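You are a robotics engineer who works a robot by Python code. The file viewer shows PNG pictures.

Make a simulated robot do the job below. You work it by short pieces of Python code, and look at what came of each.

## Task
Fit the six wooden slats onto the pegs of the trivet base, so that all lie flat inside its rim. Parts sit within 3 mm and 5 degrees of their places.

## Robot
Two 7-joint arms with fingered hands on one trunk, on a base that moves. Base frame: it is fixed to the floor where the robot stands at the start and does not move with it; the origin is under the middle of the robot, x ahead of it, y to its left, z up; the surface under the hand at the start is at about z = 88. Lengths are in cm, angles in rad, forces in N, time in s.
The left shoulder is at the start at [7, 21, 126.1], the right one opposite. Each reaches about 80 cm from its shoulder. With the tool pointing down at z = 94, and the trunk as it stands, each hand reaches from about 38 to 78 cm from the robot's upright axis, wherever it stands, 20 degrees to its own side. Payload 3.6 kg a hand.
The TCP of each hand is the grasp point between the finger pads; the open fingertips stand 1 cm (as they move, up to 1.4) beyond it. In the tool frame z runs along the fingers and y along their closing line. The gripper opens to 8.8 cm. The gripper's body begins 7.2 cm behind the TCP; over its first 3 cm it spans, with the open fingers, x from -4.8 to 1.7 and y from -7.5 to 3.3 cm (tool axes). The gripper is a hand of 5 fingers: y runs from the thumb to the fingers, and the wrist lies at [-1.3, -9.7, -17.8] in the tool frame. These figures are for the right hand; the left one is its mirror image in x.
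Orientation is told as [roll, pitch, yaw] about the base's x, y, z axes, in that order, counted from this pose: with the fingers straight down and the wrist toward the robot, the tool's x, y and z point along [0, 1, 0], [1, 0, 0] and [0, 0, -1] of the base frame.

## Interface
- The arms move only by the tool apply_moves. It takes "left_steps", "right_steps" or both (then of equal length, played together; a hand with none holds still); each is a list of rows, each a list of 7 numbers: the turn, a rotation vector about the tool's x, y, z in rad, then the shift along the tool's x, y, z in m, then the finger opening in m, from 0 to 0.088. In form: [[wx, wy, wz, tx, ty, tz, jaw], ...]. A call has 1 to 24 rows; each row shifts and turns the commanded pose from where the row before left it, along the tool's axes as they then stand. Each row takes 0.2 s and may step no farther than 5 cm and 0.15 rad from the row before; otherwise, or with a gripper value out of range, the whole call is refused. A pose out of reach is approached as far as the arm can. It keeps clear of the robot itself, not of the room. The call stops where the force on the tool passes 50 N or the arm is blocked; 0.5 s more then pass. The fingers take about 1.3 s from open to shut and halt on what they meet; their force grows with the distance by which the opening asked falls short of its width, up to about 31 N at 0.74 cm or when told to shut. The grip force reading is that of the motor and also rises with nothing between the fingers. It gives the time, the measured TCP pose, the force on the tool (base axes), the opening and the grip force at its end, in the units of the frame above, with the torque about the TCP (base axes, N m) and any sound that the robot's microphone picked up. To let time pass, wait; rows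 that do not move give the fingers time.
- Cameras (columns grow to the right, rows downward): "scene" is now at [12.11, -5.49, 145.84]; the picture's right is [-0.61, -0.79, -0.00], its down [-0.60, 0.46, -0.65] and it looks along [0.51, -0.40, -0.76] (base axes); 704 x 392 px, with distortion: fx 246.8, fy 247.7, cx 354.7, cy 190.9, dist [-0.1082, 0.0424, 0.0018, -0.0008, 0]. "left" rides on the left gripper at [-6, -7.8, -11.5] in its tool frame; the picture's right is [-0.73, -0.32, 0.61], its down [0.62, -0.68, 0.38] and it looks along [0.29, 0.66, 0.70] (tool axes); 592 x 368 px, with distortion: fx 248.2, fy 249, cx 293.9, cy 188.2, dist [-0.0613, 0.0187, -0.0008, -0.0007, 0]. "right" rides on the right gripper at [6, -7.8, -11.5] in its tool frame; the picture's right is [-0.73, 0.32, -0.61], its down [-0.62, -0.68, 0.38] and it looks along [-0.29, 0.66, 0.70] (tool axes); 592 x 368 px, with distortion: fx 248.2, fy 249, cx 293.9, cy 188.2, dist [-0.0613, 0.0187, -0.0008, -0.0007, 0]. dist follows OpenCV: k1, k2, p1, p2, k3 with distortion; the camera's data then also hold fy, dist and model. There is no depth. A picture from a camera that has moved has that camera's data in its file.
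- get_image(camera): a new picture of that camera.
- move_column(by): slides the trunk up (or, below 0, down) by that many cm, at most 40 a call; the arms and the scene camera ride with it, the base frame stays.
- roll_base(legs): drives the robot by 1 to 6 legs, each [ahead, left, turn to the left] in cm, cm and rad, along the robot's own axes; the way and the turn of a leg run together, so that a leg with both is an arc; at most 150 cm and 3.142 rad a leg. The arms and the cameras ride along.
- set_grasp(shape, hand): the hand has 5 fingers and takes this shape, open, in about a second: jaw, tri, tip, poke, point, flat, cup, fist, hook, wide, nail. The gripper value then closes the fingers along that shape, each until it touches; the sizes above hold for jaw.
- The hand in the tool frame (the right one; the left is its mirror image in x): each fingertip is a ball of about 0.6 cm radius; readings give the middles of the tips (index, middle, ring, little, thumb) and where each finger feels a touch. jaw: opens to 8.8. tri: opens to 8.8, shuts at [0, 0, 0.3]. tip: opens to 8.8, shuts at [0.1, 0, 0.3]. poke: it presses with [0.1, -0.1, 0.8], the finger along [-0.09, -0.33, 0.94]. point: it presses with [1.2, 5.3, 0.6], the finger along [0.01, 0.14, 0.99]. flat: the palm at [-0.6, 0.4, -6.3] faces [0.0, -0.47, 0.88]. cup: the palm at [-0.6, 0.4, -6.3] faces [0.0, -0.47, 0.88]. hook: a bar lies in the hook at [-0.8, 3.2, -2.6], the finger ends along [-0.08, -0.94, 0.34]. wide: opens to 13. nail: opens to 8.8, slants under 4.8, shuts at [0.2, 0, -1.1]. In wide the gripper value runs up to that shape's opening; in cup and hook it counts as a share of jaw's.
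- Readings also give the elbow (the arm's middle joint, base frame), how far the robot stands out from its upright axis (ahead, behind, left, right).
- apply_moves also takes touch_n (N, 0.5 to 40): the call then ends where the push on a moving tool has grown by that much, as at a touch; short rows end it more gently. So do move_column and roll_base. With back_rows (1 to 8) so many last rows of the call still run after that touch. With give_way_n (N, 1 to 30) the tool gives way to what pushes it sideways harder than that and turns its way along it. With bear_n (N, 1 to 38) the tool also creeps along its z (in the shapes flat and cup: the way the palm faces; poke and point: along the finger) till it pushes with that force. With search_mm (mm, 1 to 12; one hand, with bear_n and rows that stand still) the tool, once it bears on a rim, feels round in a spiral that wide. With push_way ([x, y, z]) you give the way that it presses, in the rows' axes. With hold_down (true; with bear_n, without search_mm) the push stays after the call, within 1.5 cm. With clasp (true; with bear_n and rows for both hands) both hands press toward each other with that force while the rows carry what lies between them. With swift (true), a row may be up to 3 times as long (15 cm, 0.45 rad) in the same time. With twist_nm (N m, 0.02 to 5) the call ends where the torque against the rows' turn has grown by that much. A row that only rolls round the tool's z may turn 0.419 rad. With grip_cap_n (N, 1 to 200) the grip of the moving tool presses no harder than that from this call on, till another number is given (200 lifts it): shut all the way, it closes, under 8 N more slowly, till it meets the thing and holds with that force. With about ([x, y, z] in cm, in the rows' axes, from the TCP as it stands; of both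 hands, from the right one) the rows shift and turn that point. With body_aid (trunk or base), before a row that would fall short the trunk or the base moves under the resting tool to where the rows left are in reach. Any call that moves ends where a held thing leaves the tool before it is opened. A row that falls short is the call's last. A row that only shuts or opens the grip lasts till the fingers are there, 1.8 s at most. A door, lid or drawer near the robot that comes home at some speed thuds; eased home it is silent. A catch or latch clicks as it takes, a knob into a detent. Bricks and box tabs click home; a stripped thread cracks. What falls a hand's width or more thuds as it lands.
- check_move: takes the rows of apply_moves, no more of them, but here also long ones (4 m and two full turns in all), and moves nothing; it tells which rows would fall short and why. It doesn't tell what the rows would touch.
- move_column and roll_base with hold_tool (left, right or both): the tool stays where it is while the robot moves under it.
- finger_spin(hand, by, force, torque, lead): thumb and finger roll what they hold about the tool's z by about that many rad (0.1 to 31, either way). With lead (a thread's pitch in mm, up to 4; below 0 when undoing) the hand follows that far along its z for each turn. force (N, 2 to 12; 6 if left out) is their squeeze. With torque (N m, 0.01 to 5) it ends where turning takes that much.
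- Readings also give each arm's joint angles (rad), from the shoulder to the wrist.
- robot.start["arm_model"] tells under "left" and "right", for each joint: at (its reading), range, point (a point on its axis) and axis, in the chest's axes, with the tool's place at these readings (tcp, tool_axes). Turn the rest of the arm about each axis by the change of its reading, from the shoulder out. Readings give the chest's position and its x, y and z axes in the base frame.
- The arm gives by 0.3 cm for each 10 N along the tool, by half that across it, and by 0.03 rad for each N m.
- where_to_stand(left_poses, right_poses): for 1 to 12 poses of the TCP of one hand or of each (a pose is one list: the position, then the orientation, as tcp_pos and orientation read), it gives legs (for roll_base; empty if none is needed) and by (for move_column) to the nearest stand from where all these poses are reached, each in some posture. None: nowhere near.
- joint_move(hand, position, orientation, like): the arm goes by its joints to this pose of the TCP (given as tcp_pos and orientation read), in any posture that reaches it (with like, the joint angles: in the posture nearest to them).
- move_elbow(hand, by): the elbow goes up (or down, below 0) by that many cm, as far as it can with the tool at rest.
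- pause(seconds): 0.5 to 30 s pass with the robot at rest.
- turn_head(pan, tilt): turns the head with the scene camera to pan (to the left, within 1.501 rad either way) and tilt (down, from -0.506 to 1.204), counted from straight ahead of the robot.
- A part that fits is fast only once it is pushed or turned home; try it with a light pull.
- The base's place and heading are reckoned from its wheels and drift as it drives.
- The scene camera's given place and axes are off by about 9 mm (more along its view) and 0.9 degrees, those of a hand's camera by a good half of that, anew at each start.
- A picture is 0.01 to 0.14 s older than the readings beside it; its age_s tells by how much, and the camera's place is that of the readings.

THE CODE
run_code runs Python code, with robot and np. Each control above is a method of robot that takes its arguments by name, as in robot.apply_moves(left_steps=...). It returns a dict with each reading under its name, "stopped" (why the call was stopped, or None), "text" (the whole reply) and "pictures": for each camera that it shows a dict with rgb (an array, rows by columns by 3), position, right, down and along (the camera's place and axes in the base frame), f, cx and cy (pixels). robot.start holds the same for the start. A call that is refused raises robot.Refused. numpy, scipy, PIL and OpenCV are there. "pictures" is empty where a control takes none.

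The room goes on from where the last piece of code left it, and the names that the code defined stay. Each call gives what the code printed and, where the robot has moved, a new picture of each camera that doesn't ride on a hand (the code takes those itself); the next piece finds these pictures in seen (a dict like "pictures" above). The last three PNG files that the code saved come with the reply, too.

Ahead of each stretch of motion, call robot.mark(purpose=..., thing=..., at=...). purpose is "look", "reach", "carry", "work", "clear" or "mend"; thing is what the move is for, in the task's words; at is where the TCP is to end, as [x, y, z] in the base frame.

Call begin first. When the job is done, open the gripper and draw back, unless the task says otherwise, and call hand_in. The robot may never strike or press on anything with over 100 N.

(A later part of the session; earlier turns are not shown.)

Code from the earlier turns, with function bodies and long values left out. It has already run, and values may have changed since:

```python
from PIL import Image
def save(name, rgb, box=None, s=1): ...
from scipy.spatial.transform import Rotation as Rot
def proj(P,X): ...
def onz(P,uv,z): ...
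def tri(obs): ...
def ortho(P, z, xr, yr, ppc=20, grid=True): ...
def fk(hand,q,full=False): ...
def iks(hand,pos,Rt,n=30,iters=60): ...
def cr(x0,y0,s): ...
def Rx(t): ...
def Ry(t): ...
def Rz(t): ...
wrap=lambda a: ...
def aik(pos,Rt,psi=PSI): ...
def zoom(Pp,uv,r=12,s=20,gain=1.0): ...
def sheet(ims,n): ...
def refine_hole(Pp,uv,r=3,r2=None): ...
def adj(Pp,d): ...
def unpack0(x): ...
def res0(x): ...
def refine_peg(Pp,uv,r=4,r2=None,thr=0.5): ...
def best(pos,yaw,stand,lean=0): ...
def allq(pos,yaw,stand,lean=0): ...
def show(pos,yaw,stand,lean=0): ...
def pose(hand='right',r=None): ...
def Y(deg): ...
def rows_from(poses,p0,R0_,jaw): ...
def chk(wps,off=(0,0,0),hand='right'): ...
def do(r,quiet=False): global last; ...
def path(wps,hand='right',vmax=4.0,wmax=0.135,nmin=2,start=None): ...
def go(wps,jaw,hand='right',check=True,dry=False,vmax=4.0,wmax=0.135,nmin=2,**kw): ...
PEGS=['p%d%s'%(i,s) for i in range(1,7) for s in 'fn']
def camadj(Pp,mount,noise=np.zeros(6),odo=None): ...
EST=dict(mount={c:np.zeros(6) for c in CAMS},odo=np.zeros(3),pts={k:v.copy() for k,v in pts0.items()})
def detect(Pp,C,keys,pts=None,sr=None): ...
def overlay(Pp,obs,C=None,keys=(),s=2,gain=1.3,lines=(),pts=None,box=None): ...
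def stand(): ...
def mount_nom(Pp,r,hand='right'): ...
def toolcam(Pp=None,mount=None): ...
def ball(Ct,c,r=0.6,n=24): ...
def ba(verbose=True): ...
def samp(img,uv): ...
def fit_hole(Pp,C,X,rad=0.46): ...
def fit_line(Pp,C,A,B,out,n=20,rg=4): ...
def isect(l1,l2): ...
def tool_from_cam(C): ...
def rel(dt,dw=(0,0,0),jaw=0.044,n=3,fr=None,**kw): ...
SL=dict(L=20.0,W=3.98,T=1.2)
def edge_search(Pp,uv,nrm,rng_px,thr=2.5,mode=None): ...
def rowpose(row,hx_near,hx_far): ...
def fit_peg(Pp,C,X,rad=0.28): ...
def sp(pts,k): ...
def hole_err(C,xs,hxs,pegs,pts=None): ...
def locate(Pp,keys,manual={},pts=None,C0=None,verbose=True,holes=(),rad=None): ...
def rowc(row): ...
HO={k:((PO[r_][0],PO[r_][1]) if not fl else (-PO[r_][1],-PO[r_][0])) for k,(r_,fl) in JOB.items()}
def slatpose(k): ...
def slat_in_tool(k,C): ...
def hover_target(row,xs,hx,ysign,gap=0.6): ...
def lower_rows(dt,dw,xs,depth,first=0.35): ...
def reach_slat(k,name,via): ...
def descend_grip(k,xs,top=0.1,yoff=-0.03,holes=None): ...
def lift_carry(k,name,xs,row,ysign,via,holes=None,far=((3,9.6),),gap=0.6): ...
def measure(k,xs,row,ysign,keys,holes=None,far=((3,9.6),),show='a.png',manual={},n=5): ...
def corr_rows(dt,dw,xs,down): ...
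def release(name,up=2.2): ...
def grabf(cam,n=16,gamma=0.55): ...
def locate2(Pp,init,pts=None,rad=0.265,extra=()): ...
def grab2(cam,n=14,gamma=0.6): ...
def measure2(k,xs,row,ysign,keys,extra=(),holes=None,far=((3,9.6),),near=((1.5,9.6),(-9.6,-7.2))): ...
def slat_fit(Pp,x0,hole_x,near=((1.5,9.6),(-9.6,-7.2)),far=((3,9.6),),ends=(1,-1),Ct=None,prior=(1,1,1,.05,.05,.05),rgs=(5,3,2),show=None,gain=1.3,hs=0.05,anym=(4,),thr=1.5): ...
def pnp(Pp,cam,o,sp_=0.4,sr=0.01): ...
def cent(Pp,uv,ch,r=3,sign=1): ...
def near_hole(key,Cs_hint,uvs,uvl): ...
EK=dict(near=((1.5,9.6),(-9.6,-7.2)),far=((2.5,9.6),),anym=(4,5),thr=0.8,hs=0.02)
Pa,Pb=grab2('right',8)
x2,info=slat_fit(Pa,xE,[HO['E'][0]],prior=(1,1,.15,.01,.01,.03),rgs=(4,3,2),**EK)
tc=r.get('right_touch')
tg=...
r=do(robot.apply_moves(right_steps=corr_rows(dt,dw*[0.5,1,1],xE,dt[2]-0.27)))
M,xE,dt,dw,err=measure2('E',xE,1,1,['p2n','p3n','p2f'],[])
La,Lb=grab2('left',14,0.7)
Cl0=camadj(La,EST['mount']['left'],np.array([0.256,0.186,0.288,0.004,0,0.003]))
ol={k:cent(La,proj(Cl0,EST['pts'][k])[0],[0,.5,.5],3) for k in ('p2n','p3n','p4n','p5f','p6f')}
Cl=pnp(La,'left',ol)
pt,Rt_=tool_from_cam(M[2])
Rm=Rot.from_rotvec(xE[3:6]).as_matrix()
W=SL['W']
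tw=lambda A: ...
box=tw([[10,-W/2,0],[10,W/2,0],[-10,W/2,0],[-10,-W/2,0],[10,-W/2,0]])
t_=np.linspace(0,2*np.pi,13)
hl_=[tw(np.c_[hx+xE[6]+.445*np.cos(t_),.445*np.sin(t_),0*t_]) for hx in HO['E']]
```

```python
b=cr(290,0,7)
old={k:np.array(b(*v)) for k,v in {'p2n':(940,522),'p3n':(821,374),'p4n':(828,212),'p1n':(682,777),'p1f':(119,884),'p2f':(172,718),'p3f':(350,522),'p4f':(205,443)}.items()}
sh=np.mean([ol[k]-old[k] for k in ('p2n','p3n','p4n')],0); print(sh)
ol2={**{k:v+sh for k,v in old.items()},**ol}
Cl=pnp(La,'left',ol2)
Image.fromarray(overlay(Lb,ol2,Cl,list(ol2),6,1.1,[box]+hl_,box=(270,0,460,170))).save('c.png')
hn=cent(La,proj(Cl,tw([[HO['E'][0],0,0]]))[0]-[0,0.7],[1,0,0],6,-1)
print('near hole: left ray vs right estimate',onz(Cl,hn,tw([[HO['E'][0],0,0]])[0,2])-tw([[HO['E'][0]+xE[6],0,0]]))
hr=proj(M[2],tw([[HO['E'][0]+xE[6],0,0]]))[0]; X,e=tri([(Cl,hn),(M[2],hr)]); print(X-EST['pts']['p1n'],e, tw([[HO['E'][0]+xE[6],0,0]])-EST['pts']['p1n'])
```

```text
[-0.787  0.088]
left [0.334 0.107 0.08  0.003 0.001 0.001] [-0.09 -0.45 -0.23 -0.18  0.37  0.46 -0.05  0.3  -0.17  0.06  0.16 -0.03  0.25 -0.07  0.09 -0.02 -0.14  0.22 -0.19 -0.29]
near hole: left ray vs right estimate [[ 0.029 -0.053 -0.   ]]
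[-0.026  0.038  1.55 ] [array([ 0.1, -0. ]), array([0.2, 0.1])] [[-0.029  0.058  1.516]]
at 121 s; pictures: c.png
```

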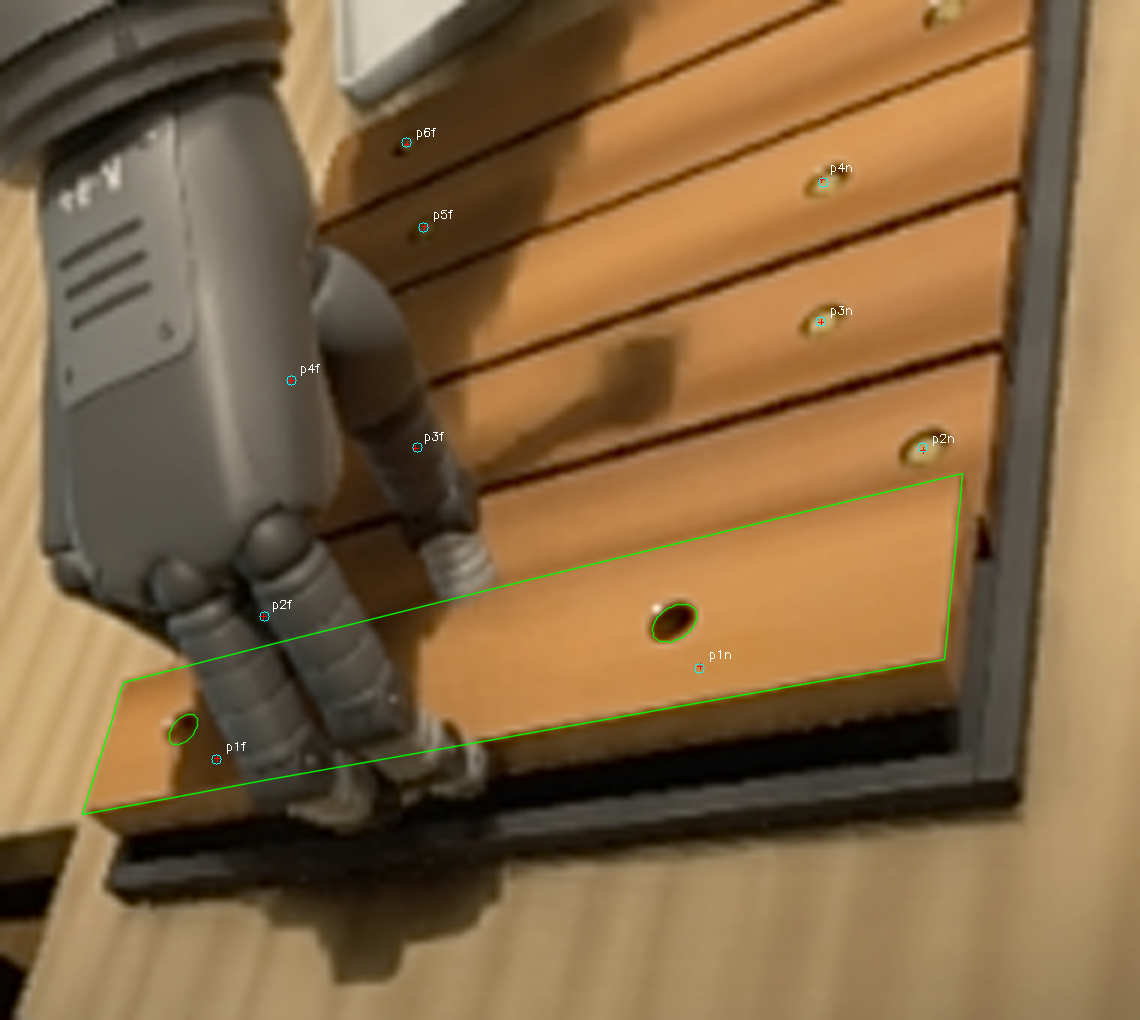

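```python
r=do(robot.apply_moves(right_steps=lower_rows(dt*0.8,dw*[0,0.6,0.7],xE,dt[2]+0.55,first=0.2),touch_n=3))
M,xE,dt,dw,err=measure2('E',xE,1,1,['p2n','p3n'],[]); print(err)
La,Lb=grab2('left',8,0.7); save('c.png',Lb['rgb'],(270,20,460,170),6)
```

```text
stopped=stopped in row 6 (right hand): the force on the tool changed by as much as was asked; the commanded pose now lies on the row's line, as far along as the tool got; time=123.2; tcp_pos=[54.64, -16.16, 90.89]; orientation=[0.027, -0.004, 1.514]; force=[-0.4, -0.5, -0.2]; torque=[-0.02, -0.01, 0.0]; gripper_width=3.27; grasp_force=15.3; joint angles=[1.426, 0.382, -1.913, 1.487, 1.887, -0.599, -0.641]; elbow=[41.88, -49.48, 120.55]; chest position=[6.32, -19.2, 125.68]
   >> right_touch : [[0.68, 1.99, 0.29], [-0.72, 2.01, 0.31], None, None, [-0.1, -1.95, 0.2]]
   >> right joints allow a turn about the tool's z of : [0.175, -1.047]
   >> stopped in row 6 (right hand) : the force on the tool changed by as much as was asked; the commanded pose now lies on the row's line, as far along as the tool got
[-0.069 -0.008 -0.041  0.02  -0.002 -0.006  0.006  0.   ] 0:25/25/-0.01 1:20/20/0.02 2:12/12/-0.04 3:20/20/-0.01 4:8/8/-0.01 5:7/8/-0.02
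{'p2n': array([112.25 , 222.854]), 'p3n': array([ 78.987, 360.887])}
locate2 [ 0.106 -0.058 -0.101 -0.    -0.     0.002  0.271] {'p2n': 24, 'p3n': 13} 0.17754018186063733
peg - hole: [[-0.002, -0.008, -0.187], [0.006, 0.012, -0.466]] shift [ 0.002  0.    -0.3  ] turn z -0.0016 y -0.0226 x -0.0169 tool [ 54.717 -16.31   90.839] [ 0.025 -0.003  1.515]
0.012425302175840468
at 123 s; pictures: scene, a.png, c.png
```

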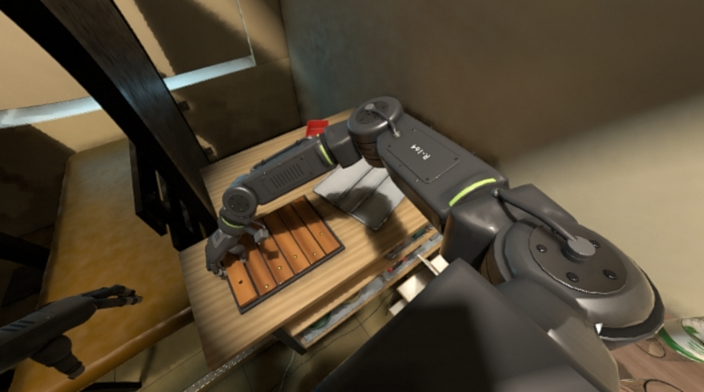

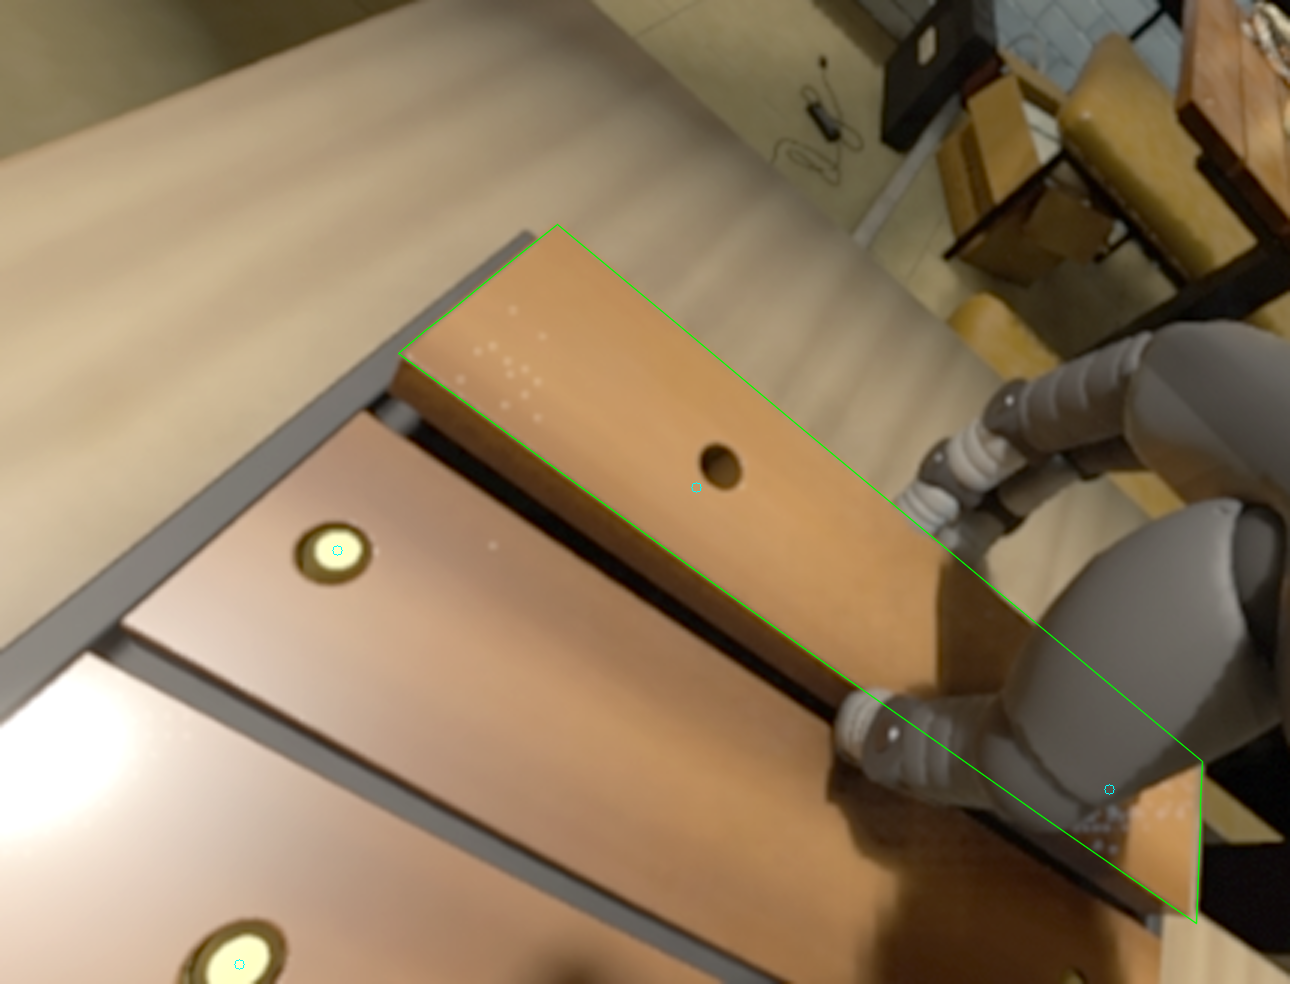

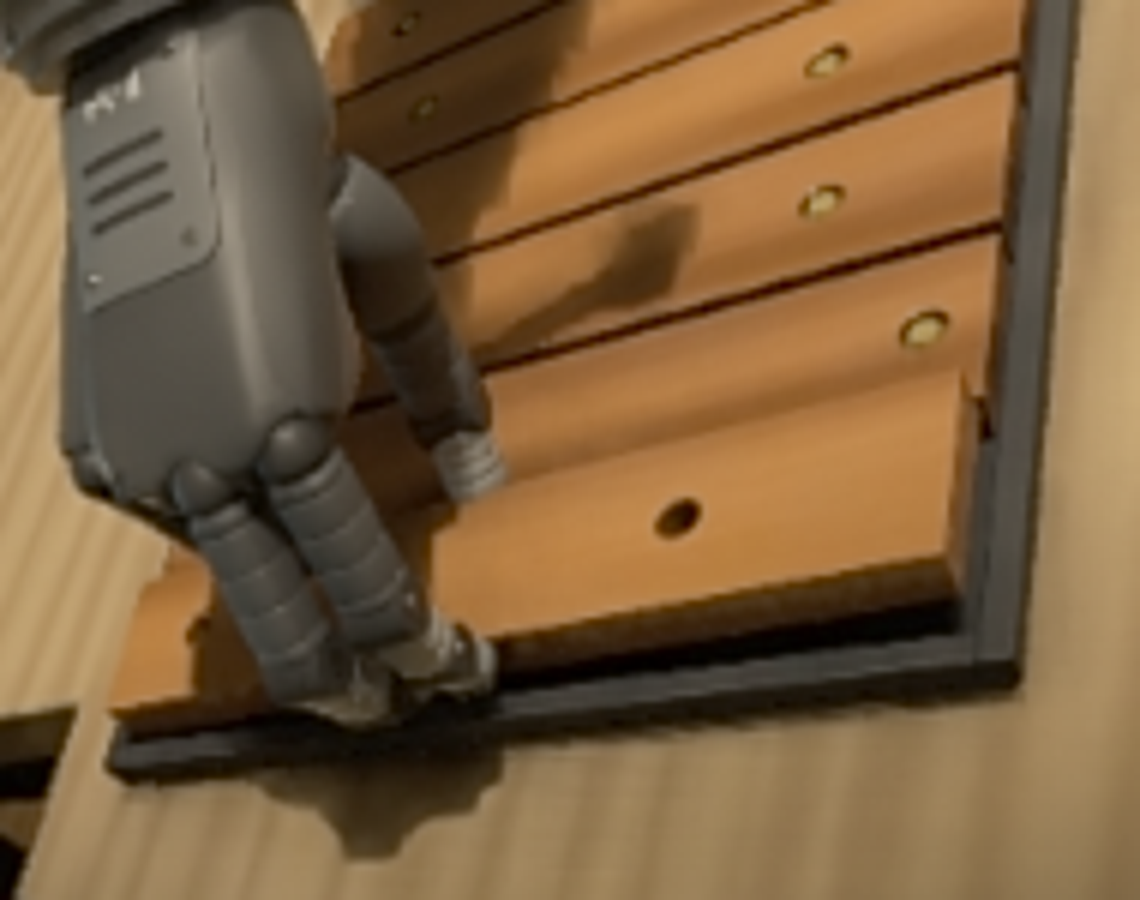

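```python
def near_E():
    La,Lb=grab2('left',14,0.7)
    o={k:cent(La,ol[k],[0,.5,.5],3) for k in ('p2n','p3n','p4n')}; s_=np.mean([o[k]-ol[k] for k in o],0)
    Cl_=pnp(La,'left',{k:v+s_ for k,v in ol2.items()})
    pt,Rt_=tool_from_cam(M[2]); Rm=Rot.from_rotvec(xE[3:6]).as_matrix()
    H=pt+Rt_@(xE[:3]+Rm@np.array([HO['E'][0]+xE[6],0,0]))
    hn=cent(La,proj(Cl_,H)[0],[1,0,0],6,-1)
    X,e=tri([(Cl_,hn),(M[2],proj(M[2],H)[0])]); print('hole top - peg top',X-EST['pts']['p1n'],e)
near_E()
```

```text
left [0.285 0.159 0.129 0.004 0.003 0.   ] [-0.09 -0.46 -0.23 -0.18  0.37  0.46 -0.06  0.29 -0.17  0.06  0.16 -0.03  0.25 -0.06  0.09 -0.02 -0.14  0.22 -0.19 -0.3 ]
hole top - peg top [0.035 0.035 1.005] [array([ 0.1, -0. ]), array([0.1, 0. ])]
at 123 s; pictures: none, as the robot has not moved
```

```python
release('sixth wooden slat',2.6)
Pa,Pb=grab2('right')
Image.fromarray(overlay(Pb,{},camadj(Pb,EST['mount']['right']),PEGS,2,1.0)).save('a.png')
La,Lb=grab2('left',8,0.7); save('c.png',Lb['rgb'],(270,0,460,170),6)
```

```text
stopped=None; time=125.2; tcp_pos=[54.53, -16.37, 93.54]; orientation=[0.024, -0.004, 1.514]; force=[0.5, 0.7, 0.3]; torque=[0.01, 0.01, -0.01]; gripper_width=4.34; grasp_force=0.1; joint angles=[1.475, 0.405, -1.894, 1.536, 1.885, -0.63, -0.6]; elbow=[41.96, -50.09, 121.9]; chest position=[6.31, -19.18, 125.68]
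   >> right joints allow a turn about the tool's z of : [0.175, -1.047]
at 125 s; pictures: scene, a.png, c.png
```

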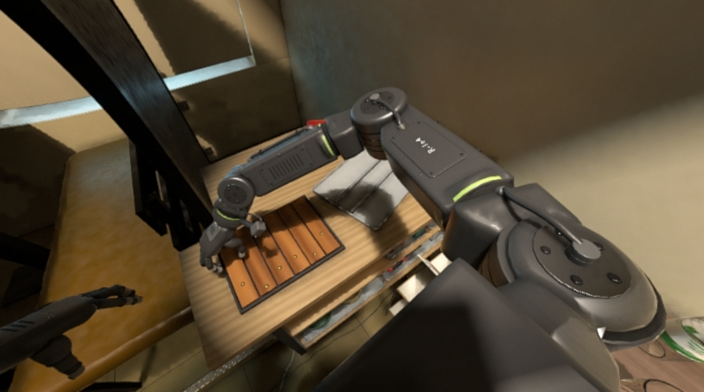

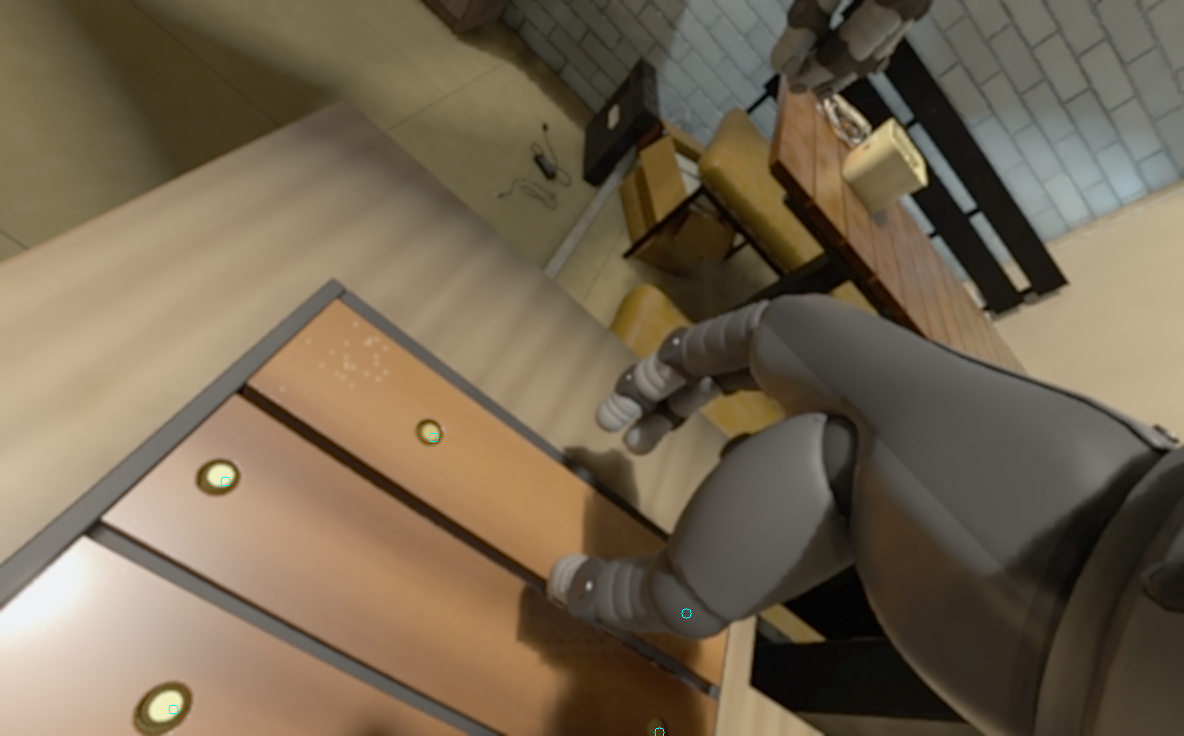

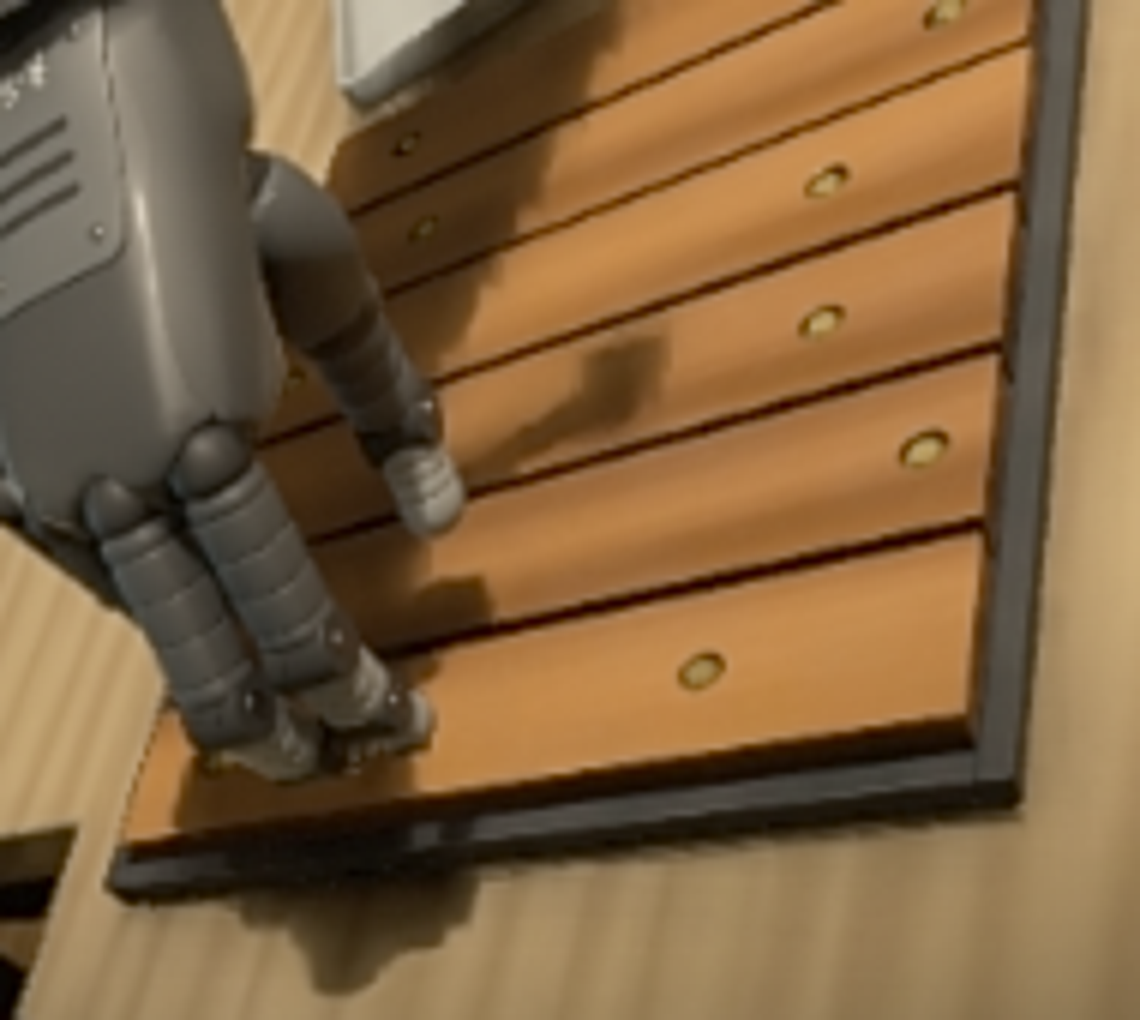

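```python
robot.mark(purpose='clear',thing='finished trivet',at=[50,-46,107])
r=go([(53.5,-21,99,85),(50,-46,107,72)],0.088)
Pa,Pb=grab2('right',10,0.8); La,Lb=grab2('left',10,0.7); Sa,Sb=grab2('scene',12,0.8)
Cr=camadj(Pa,EST['mount']['right']); zt=EST['pts']['p1n'][2]
Image.fromarray(np.hstack([ortho({**Cr,'rgb':Pb['rgb']},zt,(41,68),(-44,-11),19),ortho({**camadj(Sa,EST['mount']['scene']),'rgb':Sb['rgb']},zt,(41,68),(-44,-11),19)])).save('a.png')
save('b.png',Pb['rgb'],None,2)
save('c.png',Lb['rgb'],(270,0,460,170),6)
```

```text
stopped=None; time=128.4; tcp_pos=[49.93, -46.03, 106.92]; orientation=[-0.007, -0.004, 1.257]; force=[-0.8, 0.2, 0.2]; torque=[0.0, -0.01, 0.02]; gripper_width=8.31; grasp_force=0.2; joint angles=[1.747, 1.356, -1.805, 1.967, 2.026, -1.0, -0.803]; elbow=[21.99, -69.88, 126.55]; chest position=[6.22, -19.25, 125.87]
   >> right joints allow a turn about the tool's z of : [2.443, -1.047]
at 128 s; pictures: scene, a.png, b.png, c.png
```

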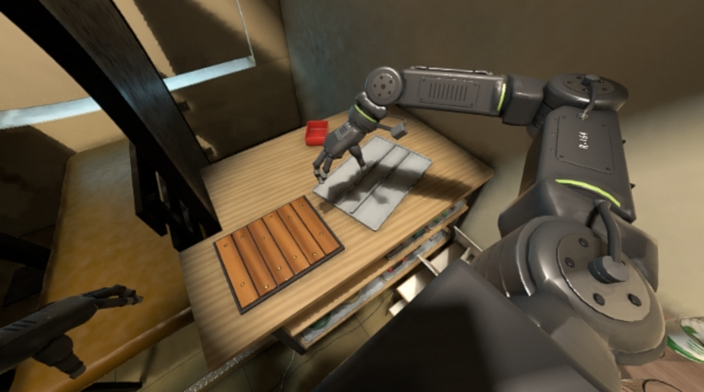

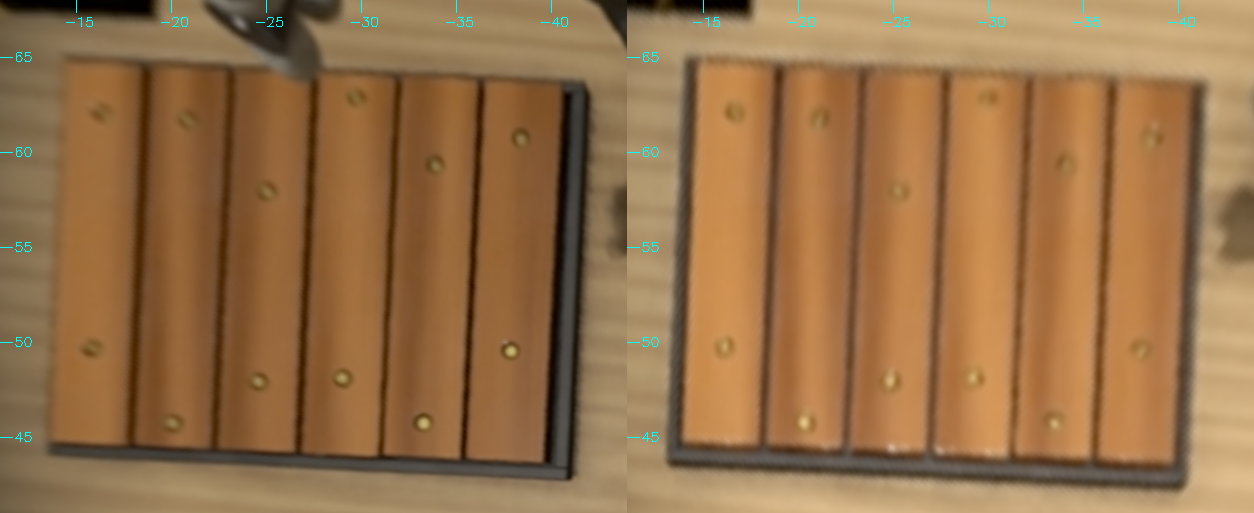

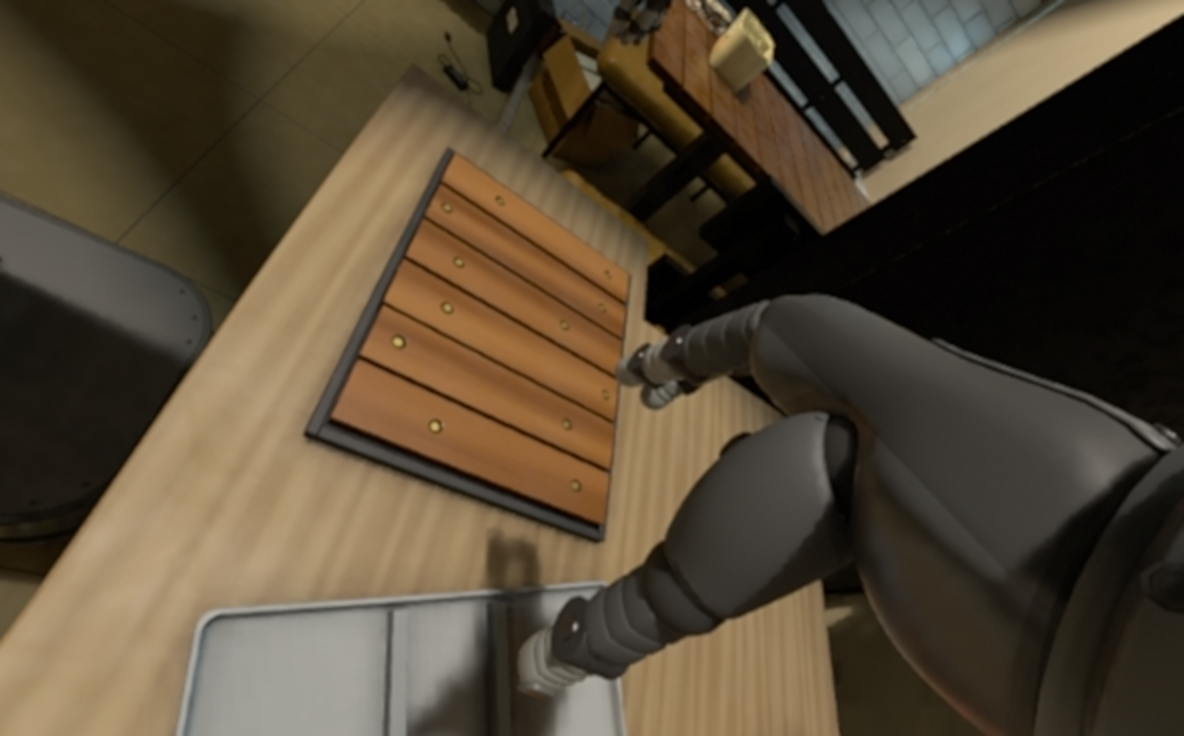

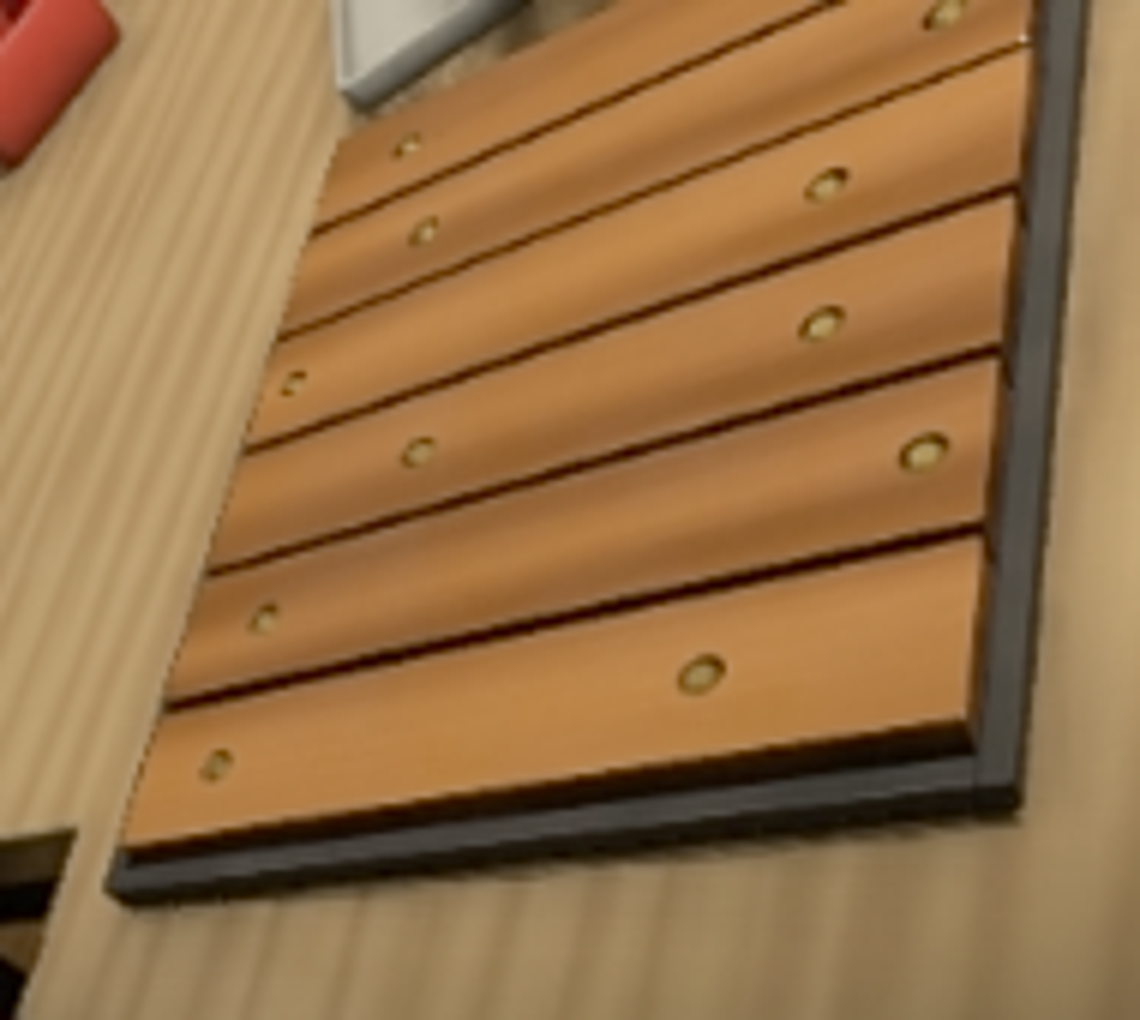

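Request:
hand_in()

```text
Handed in.
```

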